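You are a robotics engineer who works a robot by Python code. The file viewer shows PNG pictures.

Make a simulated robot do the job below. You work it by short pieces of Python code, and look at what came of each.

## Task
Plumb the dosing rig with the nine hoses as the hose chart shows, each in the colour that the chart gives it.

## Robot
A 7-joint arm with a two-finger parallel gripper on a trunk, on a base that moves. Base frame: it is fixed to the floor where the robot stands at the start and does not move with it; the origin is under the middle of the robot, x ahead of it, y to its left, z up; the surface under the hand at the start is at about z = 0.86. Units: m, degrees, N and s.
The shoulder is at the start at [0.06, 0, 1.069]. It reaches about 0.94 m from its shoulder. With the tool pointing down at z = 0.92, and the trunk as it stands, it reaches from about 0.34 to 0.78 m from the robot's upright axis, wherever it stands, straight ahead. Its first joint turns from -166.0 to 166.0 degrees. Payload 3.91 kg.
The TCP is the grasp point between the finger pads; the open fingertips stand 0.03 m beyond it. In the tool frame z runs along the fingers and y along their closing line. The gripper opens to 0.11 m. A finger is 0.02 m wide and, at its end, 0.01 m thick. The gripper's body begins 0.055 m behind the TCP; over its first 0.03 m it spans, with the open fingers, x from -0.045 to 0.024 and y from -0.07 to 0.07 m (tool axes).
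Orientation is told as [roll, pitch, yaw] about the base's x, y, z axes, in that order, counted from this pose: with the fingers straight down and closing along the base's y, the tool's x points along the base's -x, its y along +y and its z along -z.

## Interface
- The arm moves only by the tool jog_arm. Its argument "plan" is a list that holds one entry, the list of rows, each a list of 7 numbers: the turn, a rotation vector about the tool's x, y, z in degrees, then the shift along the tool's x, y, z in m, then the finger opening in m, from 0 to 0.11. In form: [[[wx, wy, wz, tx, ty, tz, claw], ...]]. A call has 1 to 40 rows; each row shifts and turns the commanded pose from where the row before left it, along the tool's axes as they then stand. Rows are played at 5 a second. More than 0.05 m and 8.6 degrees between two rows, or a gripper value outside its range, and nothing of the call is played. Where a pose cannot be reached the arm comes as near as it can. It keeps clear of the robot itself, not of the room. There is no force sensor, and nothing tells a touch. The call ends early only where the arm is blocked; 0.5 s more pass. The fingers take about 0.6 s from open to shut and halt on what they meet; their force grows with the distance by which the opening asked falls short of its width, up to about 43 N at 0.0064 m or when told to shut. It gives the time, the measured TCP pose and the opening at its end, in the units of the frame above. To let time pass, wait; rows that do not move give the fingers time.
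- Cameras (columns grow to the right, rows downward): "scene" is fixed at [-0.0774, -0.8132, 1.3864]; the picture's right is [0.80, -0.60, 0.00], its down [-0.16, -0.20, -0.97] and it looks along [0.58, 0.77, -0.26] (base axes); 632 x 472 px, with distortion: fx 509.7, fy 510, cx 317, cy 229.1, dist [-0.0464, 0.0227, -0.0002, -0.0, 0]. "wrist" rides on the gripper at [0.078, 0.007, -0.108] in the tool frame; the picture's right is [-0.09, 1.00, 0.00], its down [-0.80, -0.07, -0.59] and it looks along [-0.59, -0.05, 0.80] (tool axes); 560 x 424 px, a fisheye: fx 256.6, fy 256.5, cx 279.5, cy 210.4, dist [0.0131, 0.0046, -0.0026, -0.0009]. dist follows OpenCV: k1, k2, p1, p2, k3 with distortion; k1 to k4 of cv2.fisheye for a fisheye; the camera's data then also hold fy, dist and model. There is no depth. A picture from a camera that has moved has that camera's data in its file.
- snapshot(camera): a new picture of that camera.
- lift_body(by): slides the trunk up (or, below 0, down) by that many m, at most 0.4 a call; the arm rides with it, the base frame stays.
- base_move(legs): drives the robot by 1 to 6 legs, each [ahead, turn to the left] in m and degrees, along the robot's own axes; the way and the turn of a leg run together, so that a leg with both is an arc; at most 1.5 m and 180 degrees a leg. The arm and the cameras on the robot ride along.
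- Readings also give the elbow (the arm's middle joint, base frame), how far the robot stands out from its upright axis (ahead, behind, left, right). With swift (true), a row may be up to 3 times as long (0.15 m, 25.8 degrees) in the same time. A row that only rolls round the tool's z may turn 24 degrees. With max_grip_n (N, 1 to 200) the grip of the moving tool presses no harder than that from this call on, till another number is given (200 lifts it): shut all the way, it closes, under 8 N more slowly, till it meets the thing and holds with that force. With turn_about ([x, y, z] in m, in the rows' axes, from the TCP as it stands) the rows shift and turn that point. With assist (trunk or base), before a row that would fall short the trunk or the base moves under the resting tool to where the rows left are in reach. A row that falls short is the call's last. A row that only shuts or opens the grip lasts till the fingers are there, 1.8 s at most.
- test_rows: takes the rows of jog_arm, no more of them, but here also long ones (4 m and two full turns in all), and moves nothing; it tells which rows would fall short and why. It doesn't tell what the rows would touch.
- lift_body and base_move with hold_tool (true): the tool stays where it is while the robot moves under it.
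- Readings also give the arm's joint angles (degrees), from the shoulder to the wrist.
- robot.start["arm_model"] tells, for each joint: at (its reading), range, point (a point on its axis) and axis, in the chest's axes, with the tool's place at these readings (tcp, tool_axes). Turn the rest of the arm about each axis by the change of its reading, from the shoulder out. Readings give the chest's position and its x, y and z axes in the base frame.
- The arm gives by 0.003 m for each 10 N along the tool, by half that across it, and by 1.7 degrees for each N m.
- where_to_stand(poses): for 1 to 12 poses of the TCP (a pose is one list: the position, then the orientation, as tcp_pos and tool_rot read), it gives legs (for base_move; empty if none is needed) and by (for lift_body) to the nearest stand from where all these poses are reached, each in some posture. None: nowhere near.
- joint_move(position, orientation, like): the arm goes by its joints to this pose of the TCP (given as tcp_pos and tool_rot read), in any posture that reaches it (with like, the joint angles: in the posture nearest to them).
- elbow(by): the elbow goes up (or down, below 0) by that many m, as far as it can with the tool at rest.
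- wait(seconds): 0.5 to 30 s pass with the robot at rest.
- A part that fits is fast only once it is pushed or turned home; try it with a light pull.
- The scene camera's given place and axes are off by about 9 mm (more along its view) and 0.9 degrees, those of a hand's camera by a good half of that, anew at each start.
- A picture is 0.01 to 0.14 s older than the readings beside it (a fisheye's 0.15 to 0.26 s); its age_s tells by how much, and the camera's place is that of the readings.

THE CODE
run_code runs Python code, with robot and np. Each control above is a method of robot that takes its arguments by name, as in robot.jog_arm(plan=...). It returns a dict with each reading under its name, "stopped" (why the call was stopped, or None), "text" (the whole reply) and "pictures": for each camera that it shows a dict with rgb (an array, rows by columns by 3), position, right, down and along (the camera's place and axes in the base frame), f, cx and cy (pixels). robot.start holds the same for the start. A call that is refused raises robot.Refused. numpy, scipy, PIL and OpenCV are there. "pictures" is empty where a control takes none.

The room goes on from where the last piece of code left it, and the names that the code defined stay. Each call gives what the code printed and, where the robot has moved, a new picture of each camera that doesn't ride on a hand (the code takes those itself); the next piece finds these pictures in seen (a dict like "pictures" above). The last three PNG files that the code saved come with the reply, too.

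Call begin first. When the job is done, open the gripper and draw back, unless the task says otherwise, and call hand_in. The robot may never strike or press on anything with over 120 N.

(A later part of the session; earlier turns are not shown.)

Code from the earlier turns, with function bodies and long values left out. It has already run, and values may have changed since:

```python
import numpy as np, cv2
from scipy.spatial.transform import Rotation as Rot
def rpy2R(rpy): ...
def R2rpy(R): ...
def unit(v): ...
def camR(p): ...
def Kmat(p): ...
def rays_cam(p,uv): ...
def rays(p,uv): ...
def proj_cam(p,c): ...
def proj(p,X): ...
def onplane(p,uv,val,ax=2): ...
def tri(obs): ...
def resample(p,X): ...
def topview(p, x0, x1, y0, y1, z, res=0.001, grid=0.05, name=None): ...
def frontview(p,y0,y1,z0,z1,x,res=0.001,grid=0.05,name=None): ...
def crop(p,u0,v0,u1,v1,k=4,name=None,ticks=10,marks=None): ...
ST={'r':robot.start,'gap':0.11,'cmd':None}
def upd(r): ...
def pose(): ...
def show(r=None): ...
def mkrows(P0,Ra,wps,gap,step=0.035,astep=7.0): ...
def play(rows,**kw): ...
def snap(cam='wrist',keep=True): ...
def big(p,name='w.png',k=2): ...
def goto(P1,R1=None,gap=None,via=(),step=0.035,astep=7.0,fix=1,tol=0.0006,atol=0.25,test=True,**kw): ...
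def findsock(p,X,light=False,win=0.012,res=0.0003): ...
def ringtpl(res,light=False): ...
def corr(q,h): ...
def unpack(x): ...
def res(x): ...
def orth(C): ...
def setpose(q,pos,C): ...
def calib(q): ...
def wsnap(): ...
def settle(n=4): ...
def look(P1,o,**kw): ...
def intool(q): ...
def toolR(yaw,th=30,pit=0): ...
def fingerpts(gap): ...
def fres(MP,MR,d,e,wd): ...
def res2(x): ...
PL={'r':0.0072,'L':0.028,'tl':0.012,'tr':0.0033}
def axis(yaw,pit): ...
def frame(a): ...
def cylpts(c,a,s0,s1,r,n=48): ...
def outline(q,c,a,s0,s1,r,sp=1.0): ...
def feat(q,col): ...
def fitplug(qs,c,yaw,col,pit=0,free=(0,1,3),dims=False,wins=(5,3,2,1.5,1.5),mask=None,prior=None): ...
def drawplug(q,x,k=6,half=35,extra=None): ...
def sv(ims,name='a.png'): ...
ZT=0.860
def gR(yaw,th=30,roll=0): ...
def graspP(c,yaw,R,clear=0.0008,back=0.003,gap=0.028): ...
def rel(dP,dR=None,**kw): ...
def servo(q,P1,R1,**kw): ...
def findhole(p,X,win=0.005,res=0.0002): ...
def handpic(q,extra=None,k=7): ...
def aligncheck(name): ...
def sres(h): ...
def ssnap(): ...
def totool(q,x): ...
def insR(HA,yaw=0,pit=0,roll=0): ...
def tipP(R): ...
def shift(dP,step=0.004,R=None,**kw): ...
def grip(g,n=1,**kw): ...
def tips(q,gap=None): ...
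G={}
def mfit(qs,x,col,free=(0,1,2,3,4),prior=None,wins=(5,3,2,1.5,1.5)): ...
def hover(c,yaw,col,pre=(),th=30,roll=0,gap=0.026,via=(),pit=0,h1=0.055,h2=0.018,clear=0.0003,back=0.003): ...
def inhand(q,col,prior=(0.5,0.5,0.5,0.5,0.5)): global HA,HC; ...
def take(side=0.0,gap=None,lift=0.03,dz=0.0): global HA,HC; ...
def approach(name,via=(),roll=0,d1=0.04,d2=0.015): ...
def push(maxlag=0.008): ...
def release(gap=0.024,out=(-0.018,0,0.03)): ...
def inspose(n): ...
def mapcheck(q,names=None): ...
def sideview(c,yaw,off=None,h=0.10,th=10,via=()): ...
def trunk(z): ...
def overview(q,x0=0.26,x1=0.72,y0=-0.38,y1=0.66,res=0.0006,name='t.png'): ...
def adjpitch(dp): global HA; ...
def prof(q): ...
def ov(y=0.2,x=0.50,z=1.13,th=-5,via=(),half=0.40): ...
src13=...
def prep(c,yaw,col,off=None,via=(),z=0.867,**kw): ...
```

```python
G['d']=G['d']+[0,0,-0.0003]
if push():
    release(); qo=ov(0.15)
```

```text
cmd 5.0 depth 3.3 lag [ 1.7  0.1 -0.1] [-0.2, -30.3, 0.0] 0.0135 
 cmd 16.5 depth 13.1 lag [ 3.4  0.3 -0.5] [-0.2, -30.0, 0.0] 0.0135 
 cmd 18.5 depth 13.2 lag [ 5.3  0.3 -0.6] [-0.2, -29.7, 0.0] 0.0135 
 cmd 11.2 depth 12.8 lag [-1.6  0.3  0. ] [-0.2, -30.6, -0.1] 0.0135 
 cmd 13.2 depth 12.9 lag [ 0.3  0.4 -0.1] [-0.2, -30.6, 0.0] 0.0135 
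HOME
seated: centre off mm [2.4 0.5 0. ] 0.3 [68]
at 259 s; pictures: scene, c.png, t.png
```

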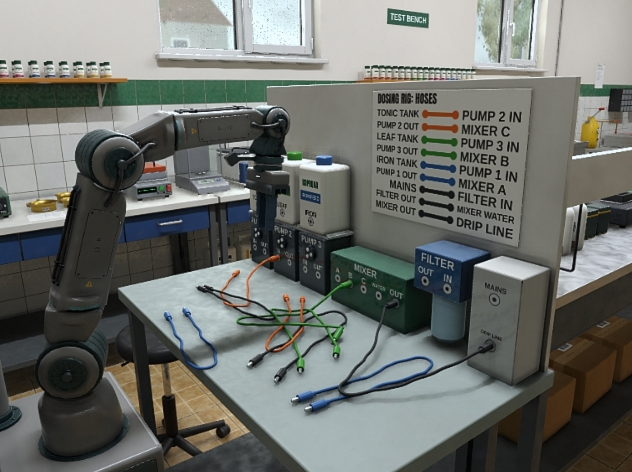

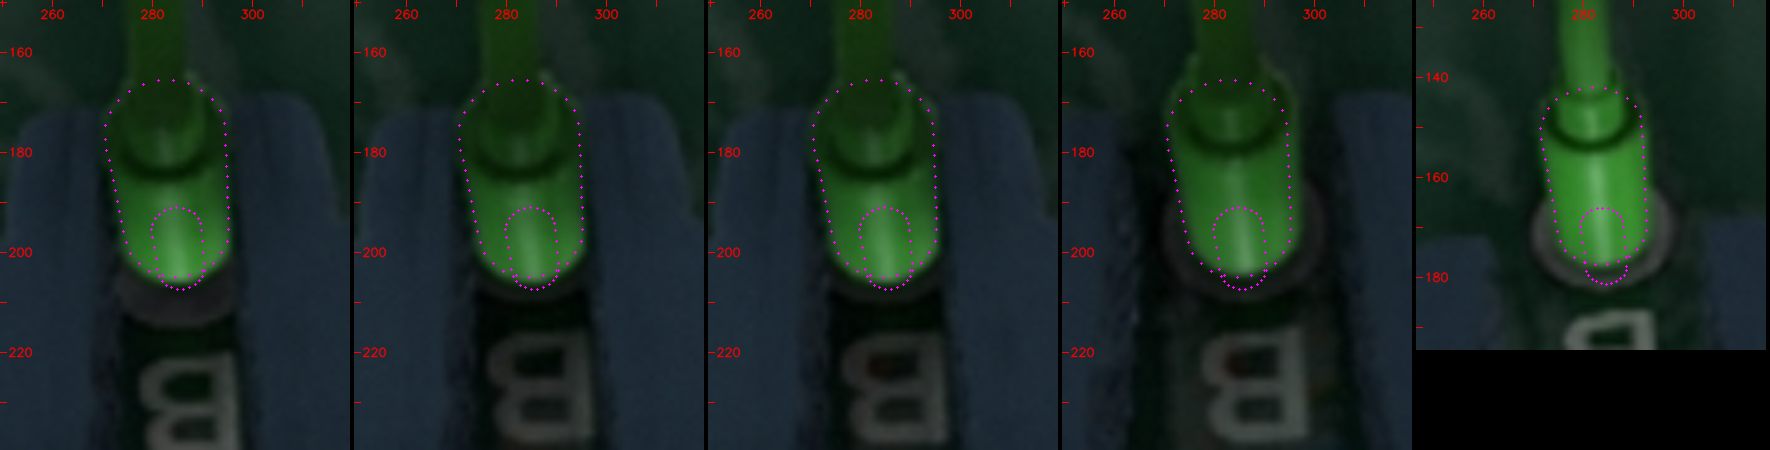

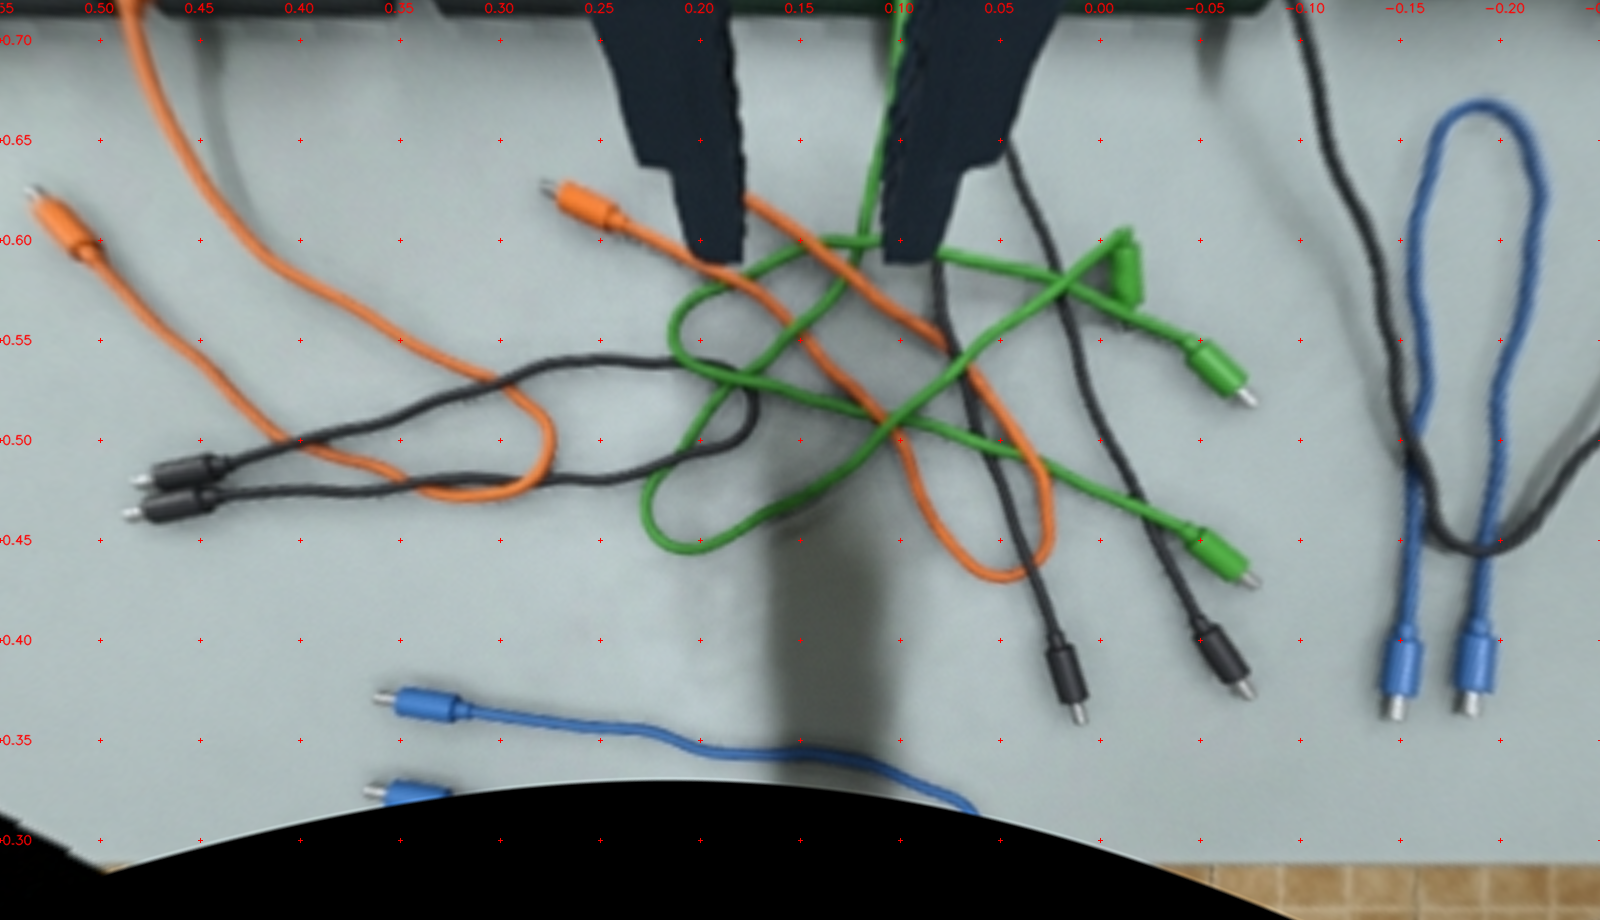

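```python
src14=r'''
BODY=np.array([[x,y,z] for x in(-0.045,0.024) for y in(-0.07,0.07) for z in(-0.055,-0.085)]+[[x,y,-0.115] for x in(-0.04,0.035) for y in(-0.066,0.066)]
 +[[0.05*np.cos(t),0.05*np.sin(t),z] for t in np.arange(8)*np.pi/4 for z in(-0.14,-0.25)]+[[0.088+a,0.006+b,-0.118+c] for a in(-.022,.022) for b in(-.022,.022) for c in(-.022,.022)])
def clearance(P,R):
    X=P+BODY@R.T; return 0.7135-X[:,0].max(), X[:,2].min()-ZT
_goto=goto
def goto(P1,R1=None,gap=None,via=(),minclear=0.004,**kw):
    P,R=pose()
    Rb=R if R1 is None else (rpy2R(R1) if np.array(R1).shape==(3,) else np.array(R1))
    wps=[(np.array(a,float),(rpy2R(b) if np.array(b).shape==(3,) else b)) for a,b in via]+[(np.array(P1,float),Rb)]
    c0=clearance(P,R)[0]
    for Pn,Rn in wps:
        rv=Rot.from_matrix(R.T@Rn).as_rotvec()
        for t in np.linspace(0.1,1,10):
            c,h=clearance(P+(Pn-P)*t,R@Rot.from_rotvec(rv*t).as_matrix())
            if c<min(minclear,c0-0.001) or h<0.012: raise RuntimeError('too close: rig %.3f table %.3f on the way to %s'%(c,h,Pn))
        P,R=Pn,Rn
    return _goto(P1,R1,gap=gap,via=via,**kw)
'''
open('h14.py','w').write(src14); exec(src14)
qa=sideview((0.625,0.21),60,h=0.11)
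topview(qa,0.52,0.70,0.08,0.32,0.867,res=0.0003,grid=0.02,name='t.png');
```

```text
at 262 s; pictures: scene, t.png
```

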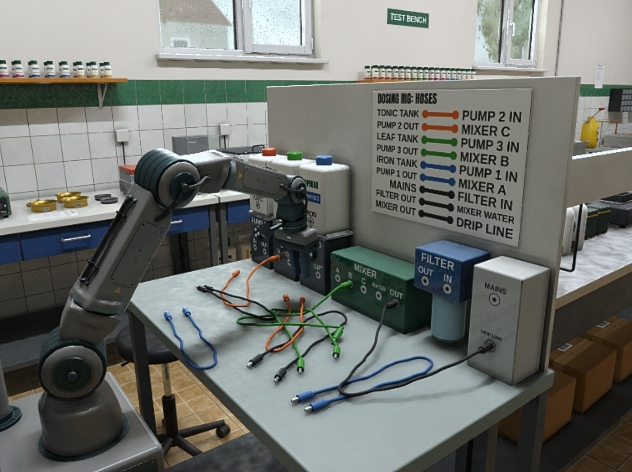

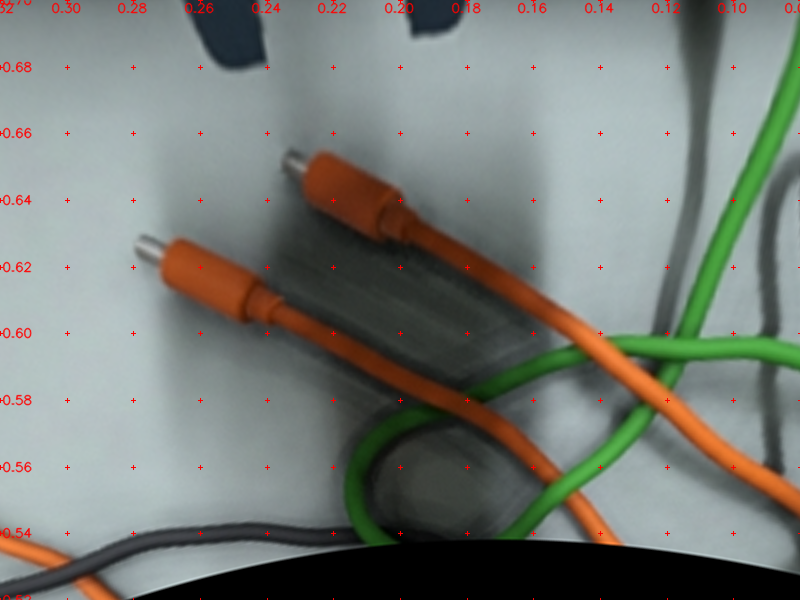

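```python
hover((0.641,0.214,0.869),62,'o',pre=[qa],th=24,roll=-6,pit=-10,h1=0.05)
```

```text
multi [  0.6409   0.2144   0.8687  54.4544 -11.2729] 0.29 [81, 73, 69]
last  [  0.6413   0.2147   0.8687  54.72   -11.2729] 0.2 [69]
t 266.0 tcp [0.6321, 0.2066, 0.9112] rot [-6.5, -23.8, 57.4] gap 0.0263 q [32.8, 29.8, 44.7, 98.9, -9.0, 39.1, -45.9] elb [0.2578, 0.0542, 1.2376] base [0.0095, 0.1493, -0.1] trunk [-0.365, 0.245]
at 266 s; pictures: scene, a.png
```

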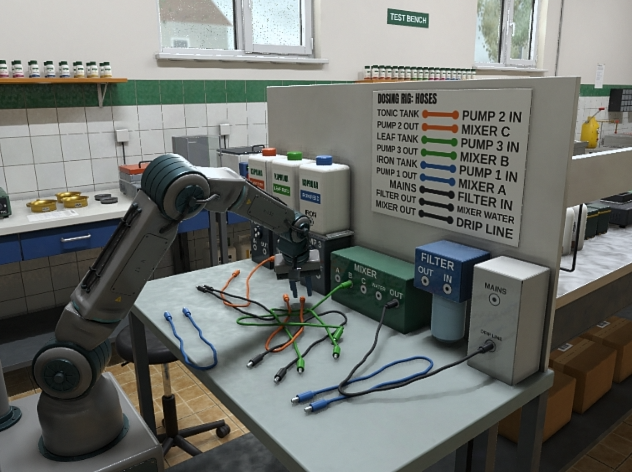

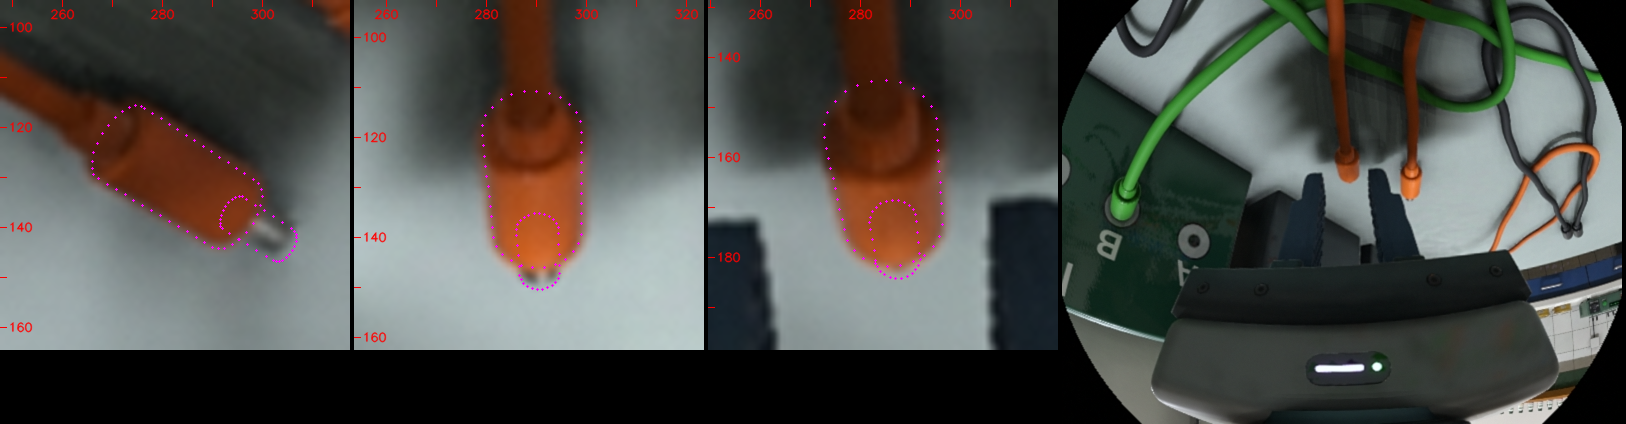

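```python
G['x'][4]=-13.5; G['x'][2]=0.8694
take()
trunk(0.88)
approach('C',via=[((0.60,0.17,0.985),gR(40,33)),((0.59,0.07,0.985),gR(5,36))],d2=0.02)
```

```text
down: off by [-0.7 -0.5  1.2]
x3 [  0.6417   0.2162   0.8694  54.4123 -13.5   ] 0.13 [63]
in tool [-0.0012  0.0003  0.0307] [-0.7943  0.0174  0.6072]
t 271.3 tcp [0.6309, 0.207, 0.9259] rot [-6.4, -24.2, 57.4] gap 0.0131 q [33.6, 28.7, 45.5, 98.1, -7.9, 40.6, -46.5] elb [0.2545, 0.0561, 1.2408] base [0.0095, 0.1493, -0.1] trunk [-0.365, 0.245]  
in hand change mm [-0.1  0.   0.6] pitch -0.9 0.22 [20]
C hole-map [0.  0.2 0.2] score 0.98 hole-tip [39.9  0.9  1.4] axis yaw -0.1 pitch 0.0
C hole-map [0.  0.6 1. ] score 0.82 hole-tip [21.2 -0.3  0.9] axis yaw -0.1 pitch 0.0
t 281.3 tcp [0.6463, 0.0583, 0.9532] rot [-0.3, -37.4, 0.0] gap 0.0131 q [37.7, 17.4, 32.6, 101.6, -8.5, 26.6, -3.1] elb [0.1931, 0.0751, 1.2347] base [0.0095, 0.1493, -0.1] trunk [-0.325, 0.285]  
in hand change mm [0.  0.  1.5] pitch 1.4 0.42 [20]
at 281 s; pictures: scene, a.png, b.png
```

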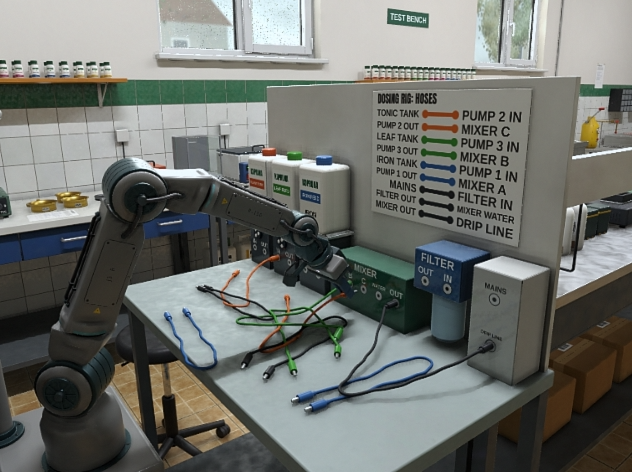

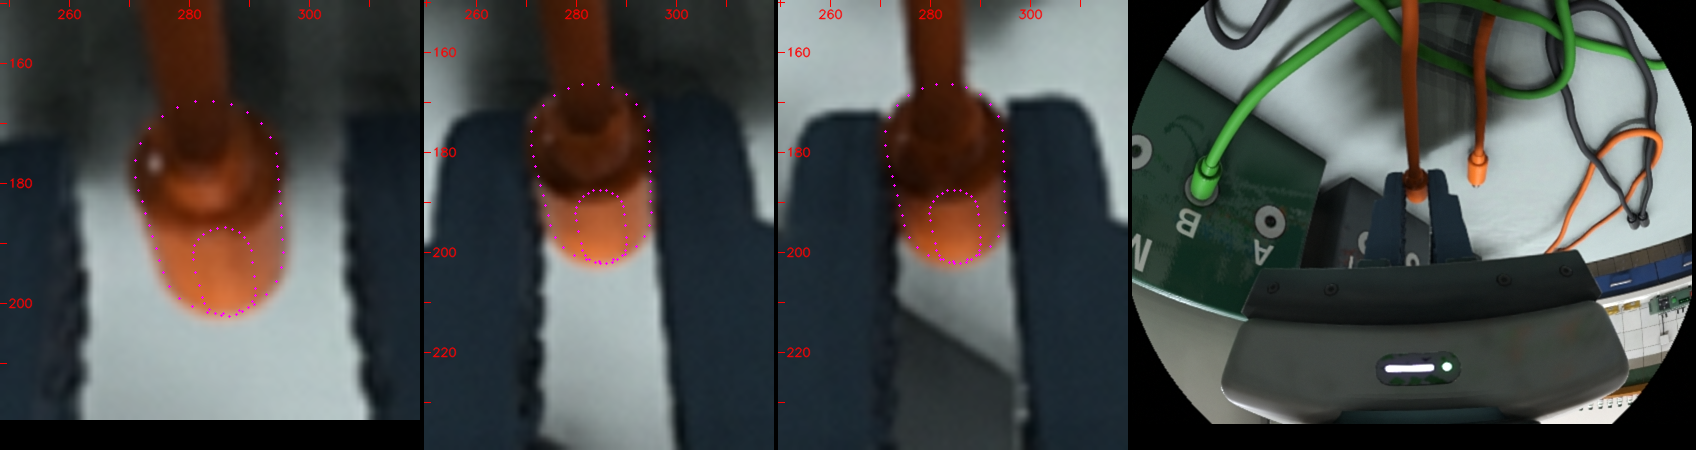

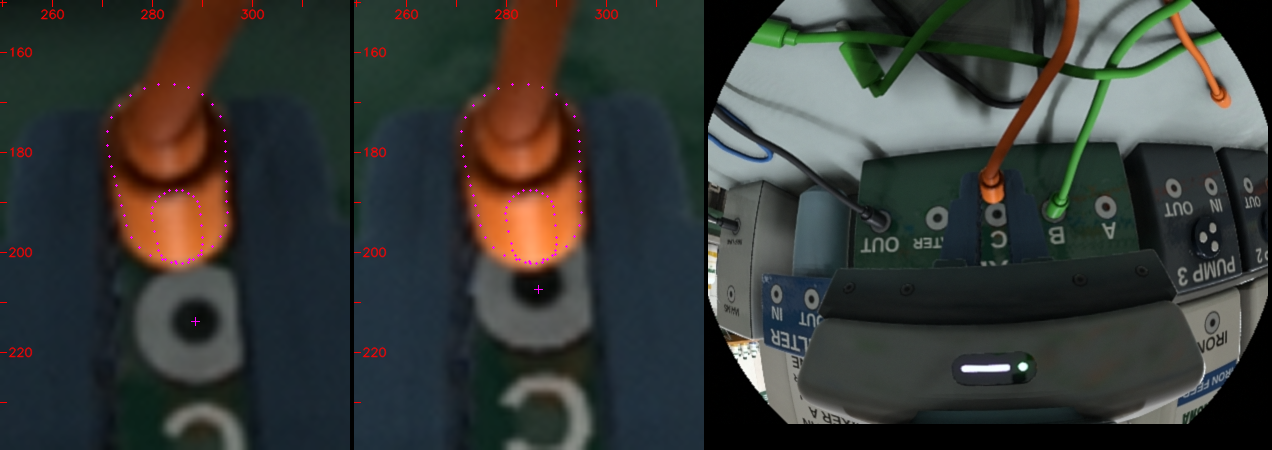

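```python
G['d'][2]=-0.0001
if push():
    release(); ST['gap']=0.11; qo=ov(0.15,z=1.11,th=0,x=0.47)
```

```text
cmd 5.0 depth 3.7 lag [1.3 0.2 1.4] [0.1, -37.2, -0.1] 0.0131 
 cmd 16.5 depth 14.2 lag [ 2.3 -0.4  0.1] [0.3, -36.5, 0.0] 0.0131 
 cmd 18.5 depth 14.3 lag [4.2 1.5 0.6] [0.3, -36.7, -0.2] 0.0131 
 cmd 20.5 depth 14.3 lag [6.2 1.5 0.5] [0.3, -36.7, -0.1] 0.0131 
 cmd 12.3 depth 14.0 lag [-1.7  1.4  1.1] [0.3, -37.4, -0.1] 0.0131 
 cmd 14.3 depth 14.1 lag [0.2 1.5 0.9] [0.3, -37.5, -0.1] 0.0131 
HOME
seated: centre off mm [ 2.5 -0.1  0. ] 0.49 [50]
at 298 s; pictures: scene, c.png, t.png
```

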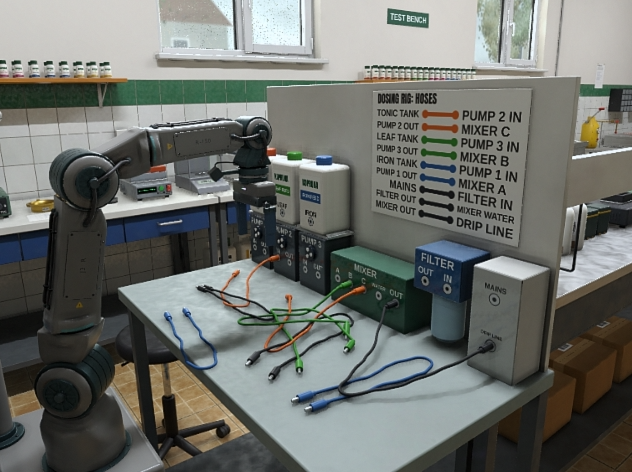

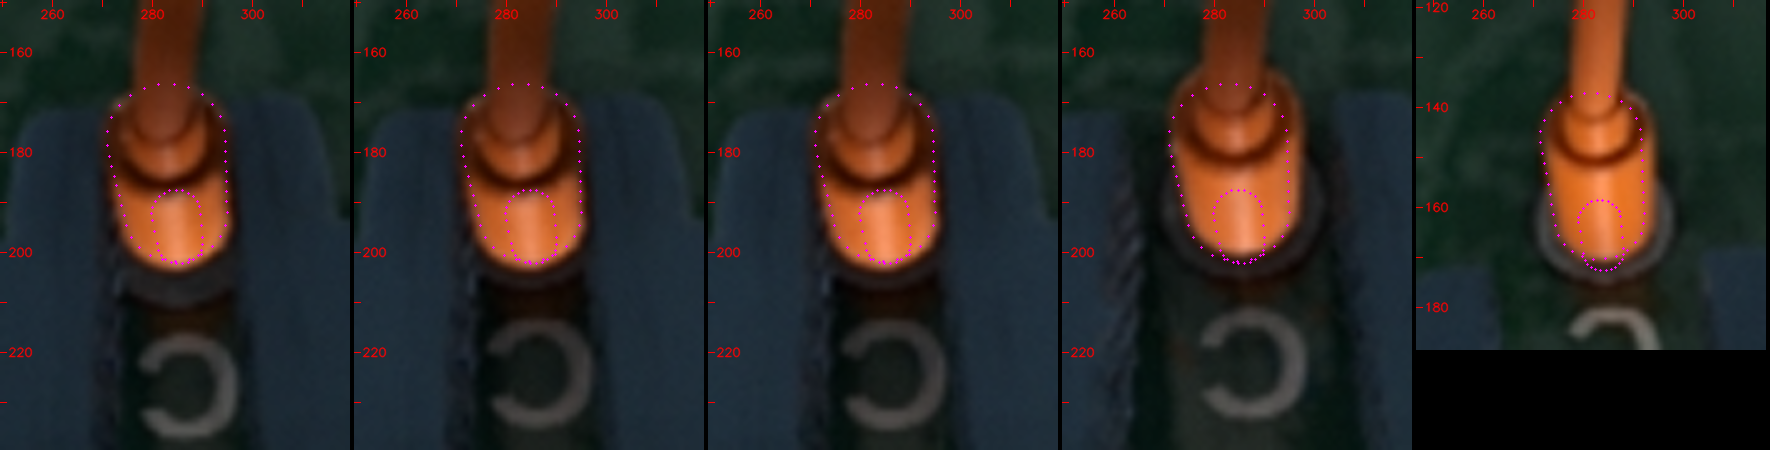

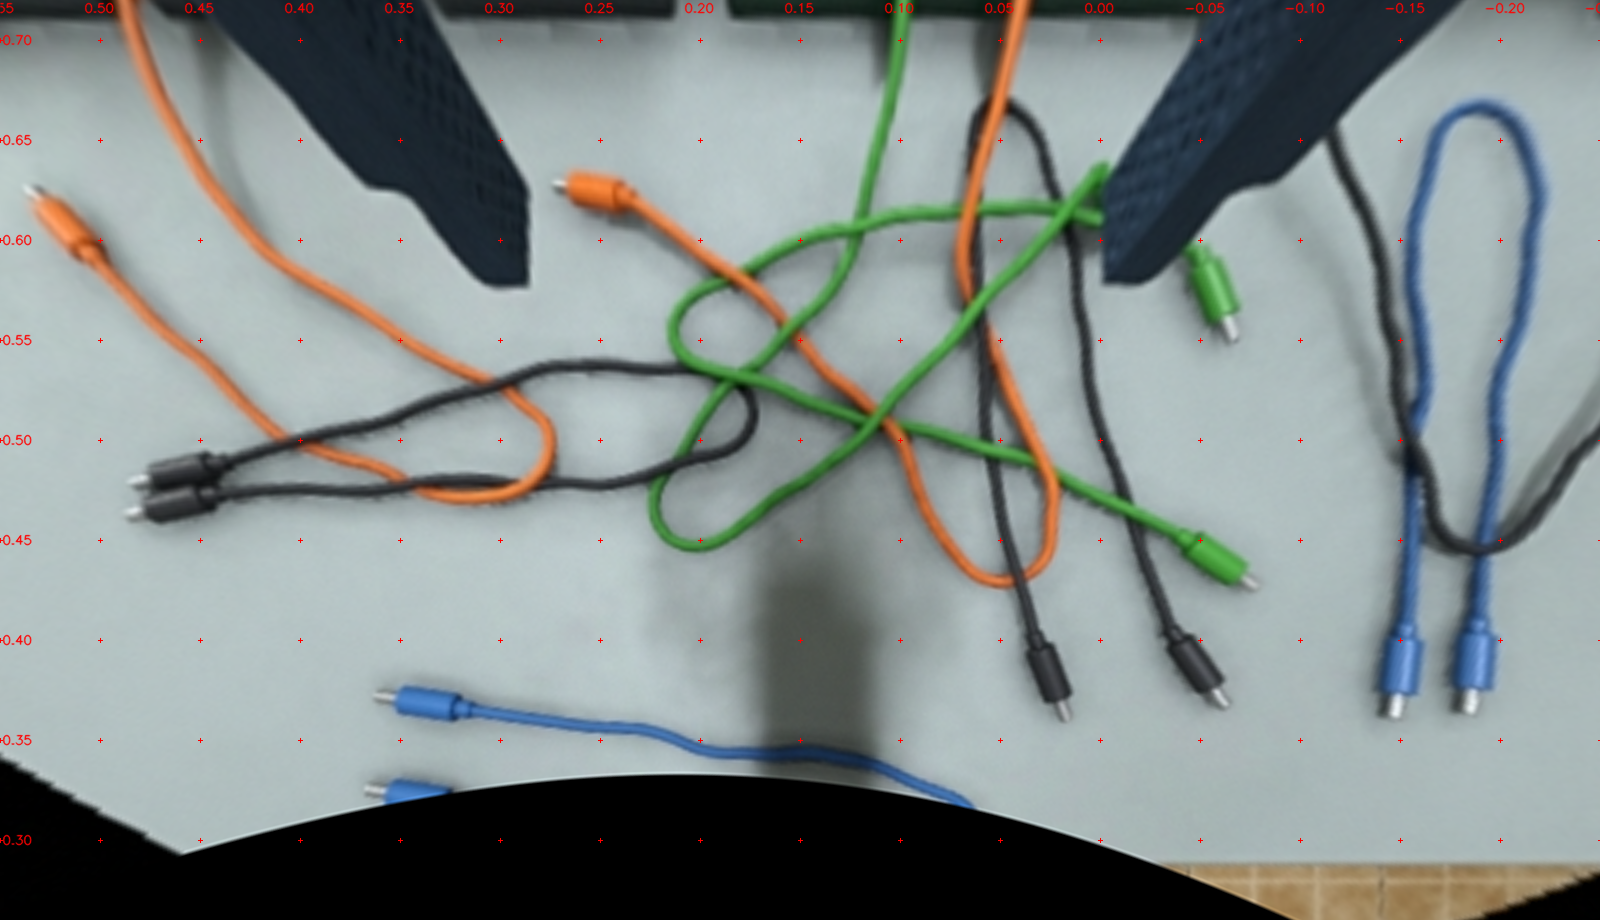

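```python
ST['gap']=0.026
prep((0.624,0.252),82,'o',th=27)
```

```text
multi [  0.6204   0.2508   0.8715  67.8377 -17.2308] 0.25 [87, 66, 59]
last  [  0.6203   0.2507   0.8715  67.93   -17.2308] 0.25 [59]
t 305.3 tcp [0.6156, 0.2391, 0.9134] rot [0.2, -27.0, 67.6] gap 0.0259 q [42.8, 37.7, 65.1, 92.9, -14.3, 53.0, -48.9] elb [0.267, 0.0054, 1.1693] base [0.0095, 0.1493, -0.1] trunk [-0.325, 0.285]
at 305 s; pictures: scene, t.png, a.png
```

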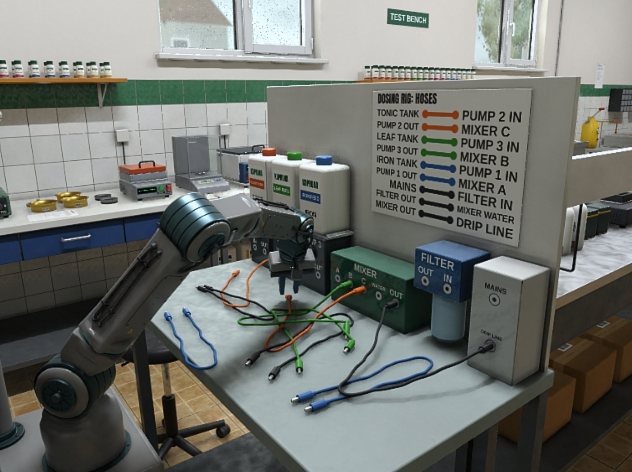

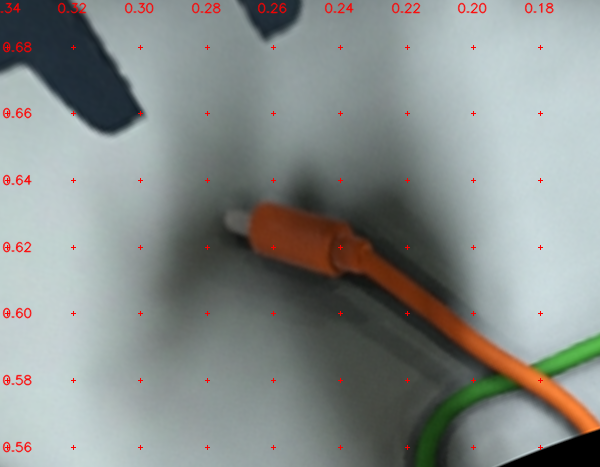

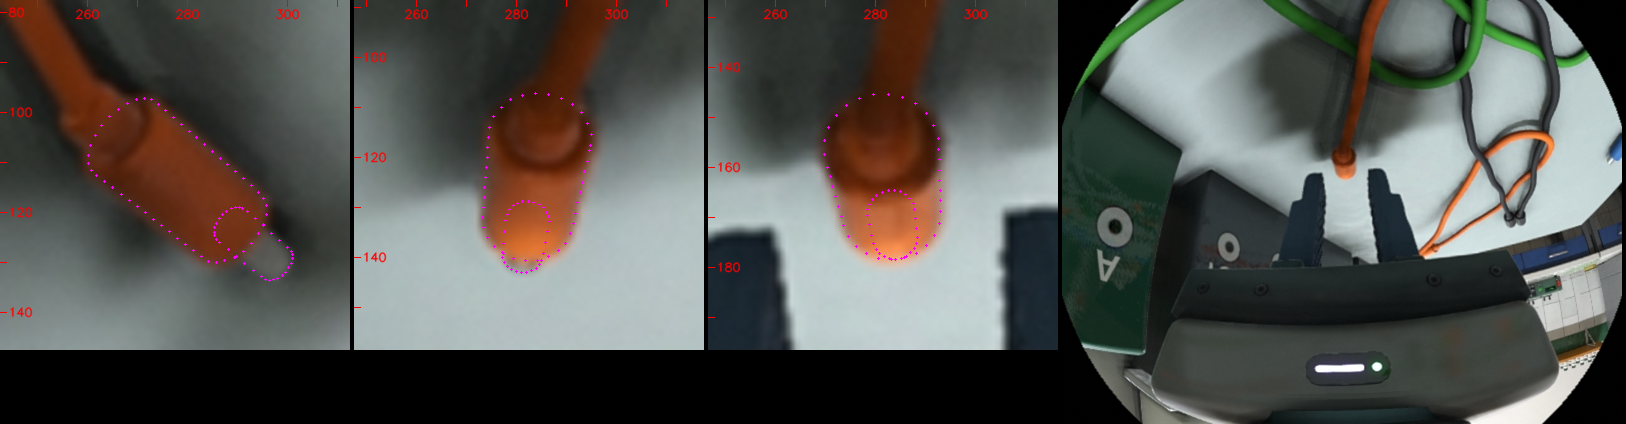

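```python
src15=r'''
def graspP(c,yaw,R,clear=0.0003,back=0.003,gap=0.028,pit=None):
    if pit is None: pit=G.get('pit',0.0)
    a=axis(yaw,pit); n=np.cross([0,0,1.],axis(yaw,0)); up=np.cross(a,n); pts=fingerpts(gap)@R.T
    c=np.array(c[:3]); da=(pts@a).max()+back-PL['L']/2
    P=c-a*da+up*(-(pts@up).min()-0.0075)
    low=(P+pts)[:,2].min()
    if low<ZT+clear: P=P+up*(ZT+clear-low)/up[2]
    y=R[:,1]
    return P+n*((c-P)@y)/(n@y)
def retilt(the=31):
    """set the tool's tilt so that it stands at `the` degrees to the plug; look again"""
    x=G['x']; G['pit']=x[4]; G['th']=the+x[4]
    Rg=gR(x[3],G['th'],G['roll']); Pg=graspP(x[:3],x[3],Rg,G['clear'],G['back'],ST['gap'])
    servo(G['q'],Pg+[0,0,0.018],Rg,step=0.02); settle(); q=wsnap()
    x2,e,n=mfit([q],x,G['col'],free=(0,1,3)); print('last ',x2[:5],round(e,2),n)
    G.update(x=x2,q=q)
_hover=hover
def hover(*a,**k):
    G['pit']=0.0; _hover(*a,**k); G['pit']=G['x'][4]
'''
open('h15.py','w').write(src15); exec(src15)
retilt(); take()
```

```text
last  [  0.6208   0.2515   0.8715  66.9553 -17.2308] 0.23 [71]
down: off by [ 0.3 -1.1  0.4]
x3 [  0.6207   0.2499   0.8715  67.9624 -17.2308] 0.24 [72]
in tool [0.0005 0.0001 0.0275] [-0.8605  0.0162  0.5092]
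t 311.6 tcp [0.6177, 0.2444, 0.9277] rot [0.1, -13.4, 66.9] gap 0.0137 q [31.7, 35.7, 58.2, 84.9, -21.6, 66.2, -41.1] elb [0.2854, 0.0498, 1.1799] base [0.0095, 0.1493, -0.1] trunk [-0.325, 0.285]  
in hand change mm [ 0.9  0.  -0.1] pitch -2.2 0.47 [23]
at 312 s; pictures: scene, a.png
```

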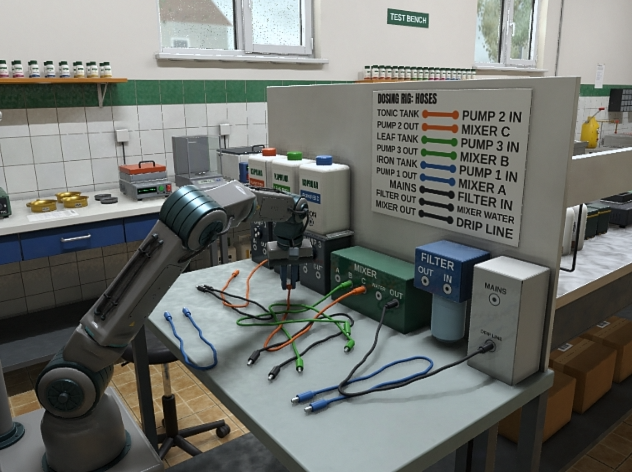

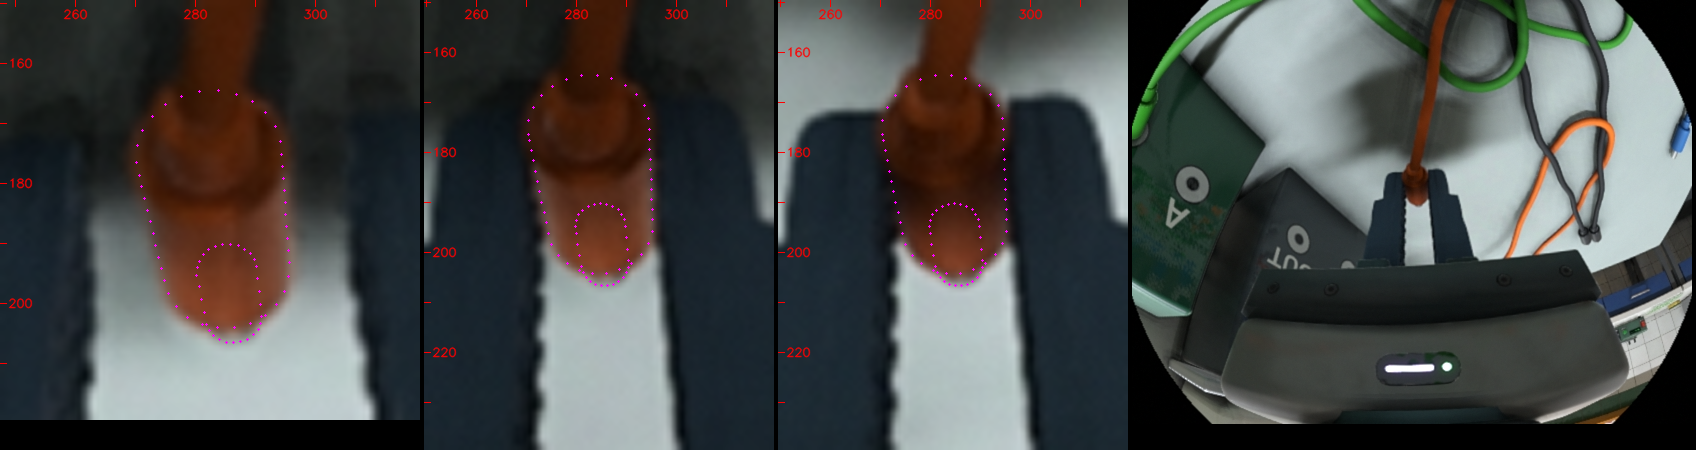

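```python
goto((0.605,0.34,0.955),gR(45,28),step=0.015,fix=0)
approach('P2OUT',d2=0.022)
s=ssnap(); crop(s,140,220,440,420,k=4,name='s.png');
```

```text
P2OUT hole-map [ 0.   1.  -0.6] score 0.98 hole-tip [39.7  0.7 -2.1] axis yaw 0.1 pitch 0.1
P2OUT hole-map [ 0.   0.8 -0.6] score 0.98 hole-tip [21.8  0.2  0.5] axis yaw 0.1 pitch 0.0
t 317.5 tcp [0.6533, 0.3829, 0.9372] rot [0.1, -30.6, 0.0] gap 0.0137 q [-6.5, 27.5, 27.7, 86.3, -37.7, 46.5, 49.5] elb [0.2726, 0.1856, 1.2009] base [0.0095, 0.1493, -0.1] trunk [-0.325, 0.285]  
in hand change mm [-0.1  0.   0.9] pitch 2.9 0.43 [20]
at 318 s; pictures: scene, b.png, s.png
```

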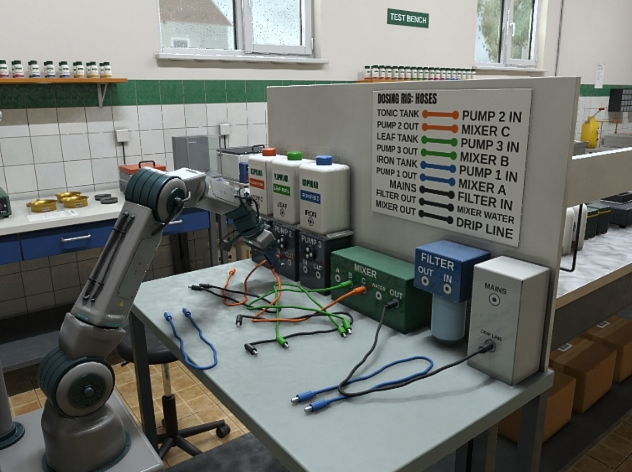

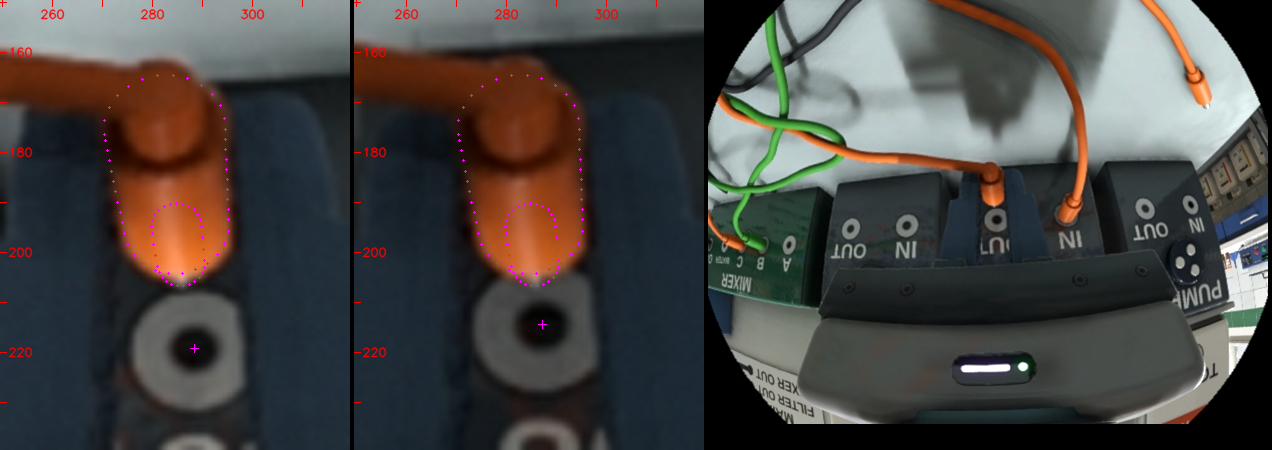

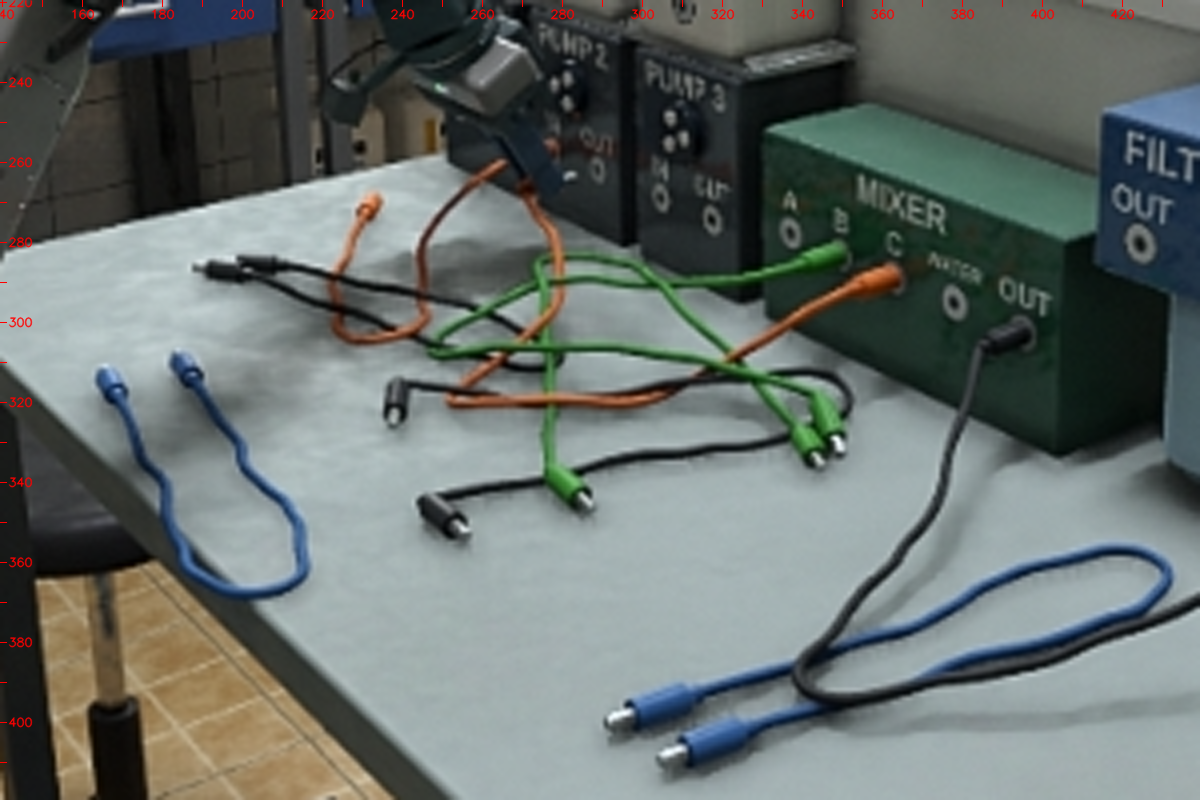

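```python
G['d'][2]-=0.0005
if push():
    release(); ST['gap']=0.11; qo=ov(0.2,z=1.11,th=0,x=0.50)
```

```text
cmd 5.0 depth 4.3 lag [ 0.7 -0.  -1.9] [0.1, -30.8, -0.1] 0.0136 
 cmd 16.5 depth 10.8 lag [ 5.7  0.6 -2.6] [-0.1, -30.0, 0.0] 0.0136 
 cmd 18.5 depth 10.9 lag [ 7.6  0.5 -2.7] [-0.1, -29.8, -0.2] 0.0136 
 cmd 20.5 depth 11.0 lag [ 9.5  0.5 -2.8] [-0.2, -29.8, -0.1] 0.0136 
 cmd 9.0 depth 11.2 lag [-2.2  1.2 -1.6] [0.2, -31.0, -0.2] 0.0136 
 cmd 11.0 depth 11.2 lag [-0.2  1.1 -1.7] [0.0, -31.0, 0.0] 0.0136 
HOME
seated: centre off mm [4.5 1.5 0. ] 0.42 [59]
at 335 s; pictures: scene, c.png, t.png
```

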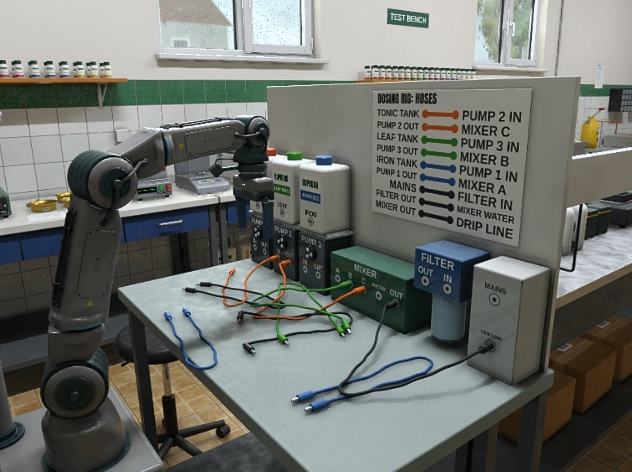

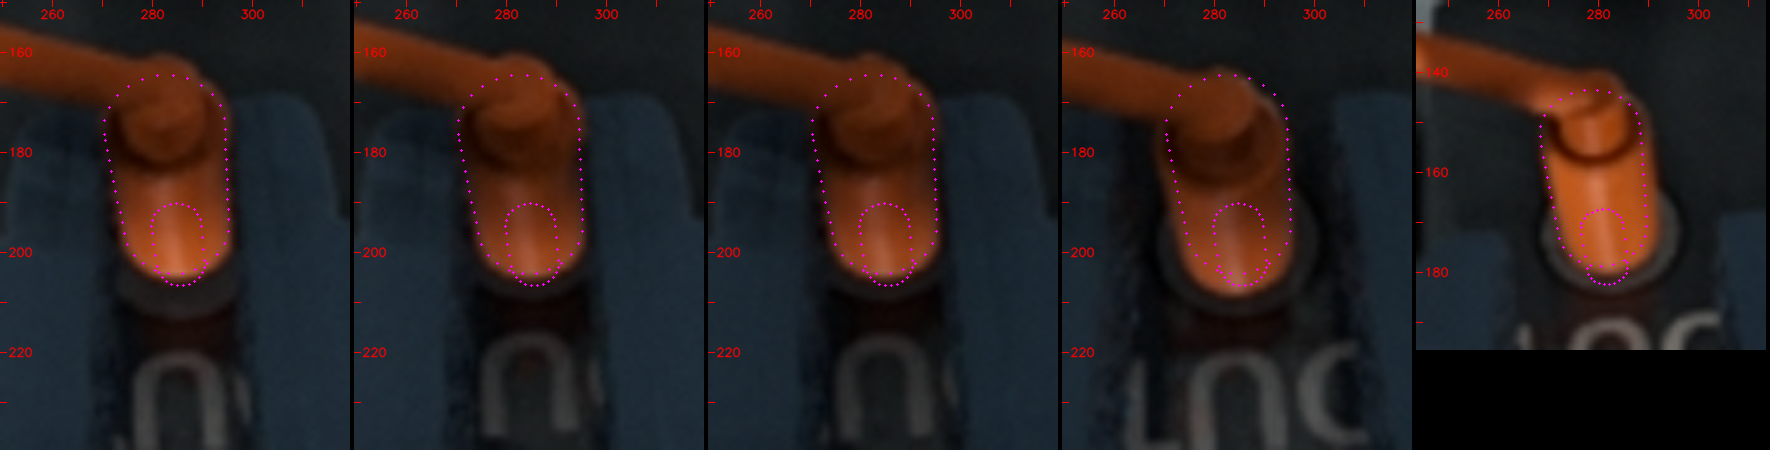

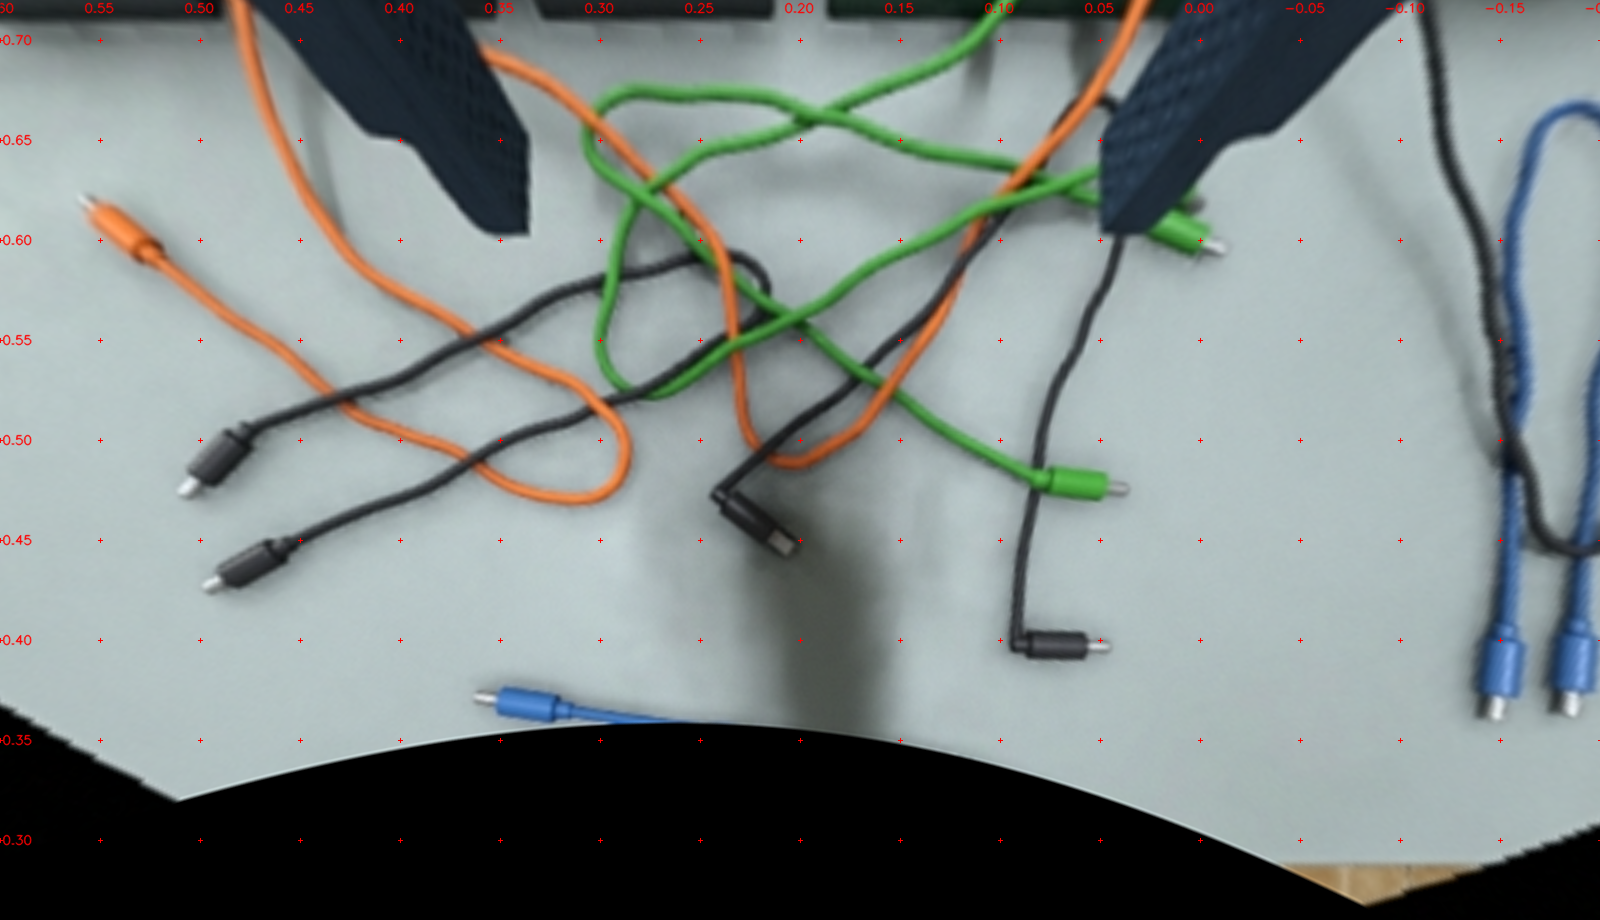

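```python
src16=r'''
def push(maxlag=0.0075):
    d=G['d']; P0,Rr=pose(); cmd=np.zeros(3); ims=[]
    P0=G['qal']['Pt'] if np.linalg.norm(G['qal']['Pt']-P0)<0.002 else P0
    def st(dd,step=0.004):
        nonlocal cmd
        r=shift(dd,R=Rr,step=step); cmd=cmd+dd; settle(2); P,R=pose()
        print(' cmd %.1f depth %.1f lag'%((cmd[0]-d[0])*1000,((P-P0)[0]-d[0])*1000),np.round((cmd-P+P0)*1000,1),r['tool_rot'],r['finger_gap'],r['stopped'] or '')
        return (P-P0)[0]-d[0],cmd[0]-(P-P0)[0]
    shift([d[0]-0.004,d[1],d[2]],R=Rr); cmd=cmd+[d[0]-0.004,d[1],d[2]]
    dep,lag=st(np.array([0.009,0,0]),0.003); ims.append(handpic(wsnap(),k=5))
    if dep<0.002:
        st(np.array([-0.02,0,0])); sv(ims+[handpic(wsnap(),k=5)],'c.png'); raise RuntimeError('tip did not enter')
    dep,lag=st(np.array([0.0115,0,0]),0.003)
    for i in range(5):
        if lag>maxlag: break
        d0=dep; dep,lag=st(np.array([0.002,0,0]))
        if dep-d0<0.0008 and lag>0.005 and dep>0.010: break
    ims.append(handpic(wsnap(),k=5)); deph=dep
    st(np.array([-lag-0.002,0,0])); dep2=pose()[0][0]-P0[0]-d[0]; ims.append(handpic(wsnap(),k=5))
    st(np.array([0.002,0,0]))
    G['ims']=ims; sv(ims,'c.png')
    ok=deph>0.010 and dep2>deph-0.0013
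    print('HOME' if ok else 'NOT SURE'); return ok
'''
open('h16.py','w').write(src16); exec(src16)
ST['gap']=0.026
qa=sideview((0.62,0.02),-100,off=70,h=0.12)
topview(qa,0.52,0.70,-0.08,0.16,0.867,res=0.0003,grid=0.02,name='t.png'); big(qa)
```

```text
at 337 s; pictures: scene, t.png, w.png
```

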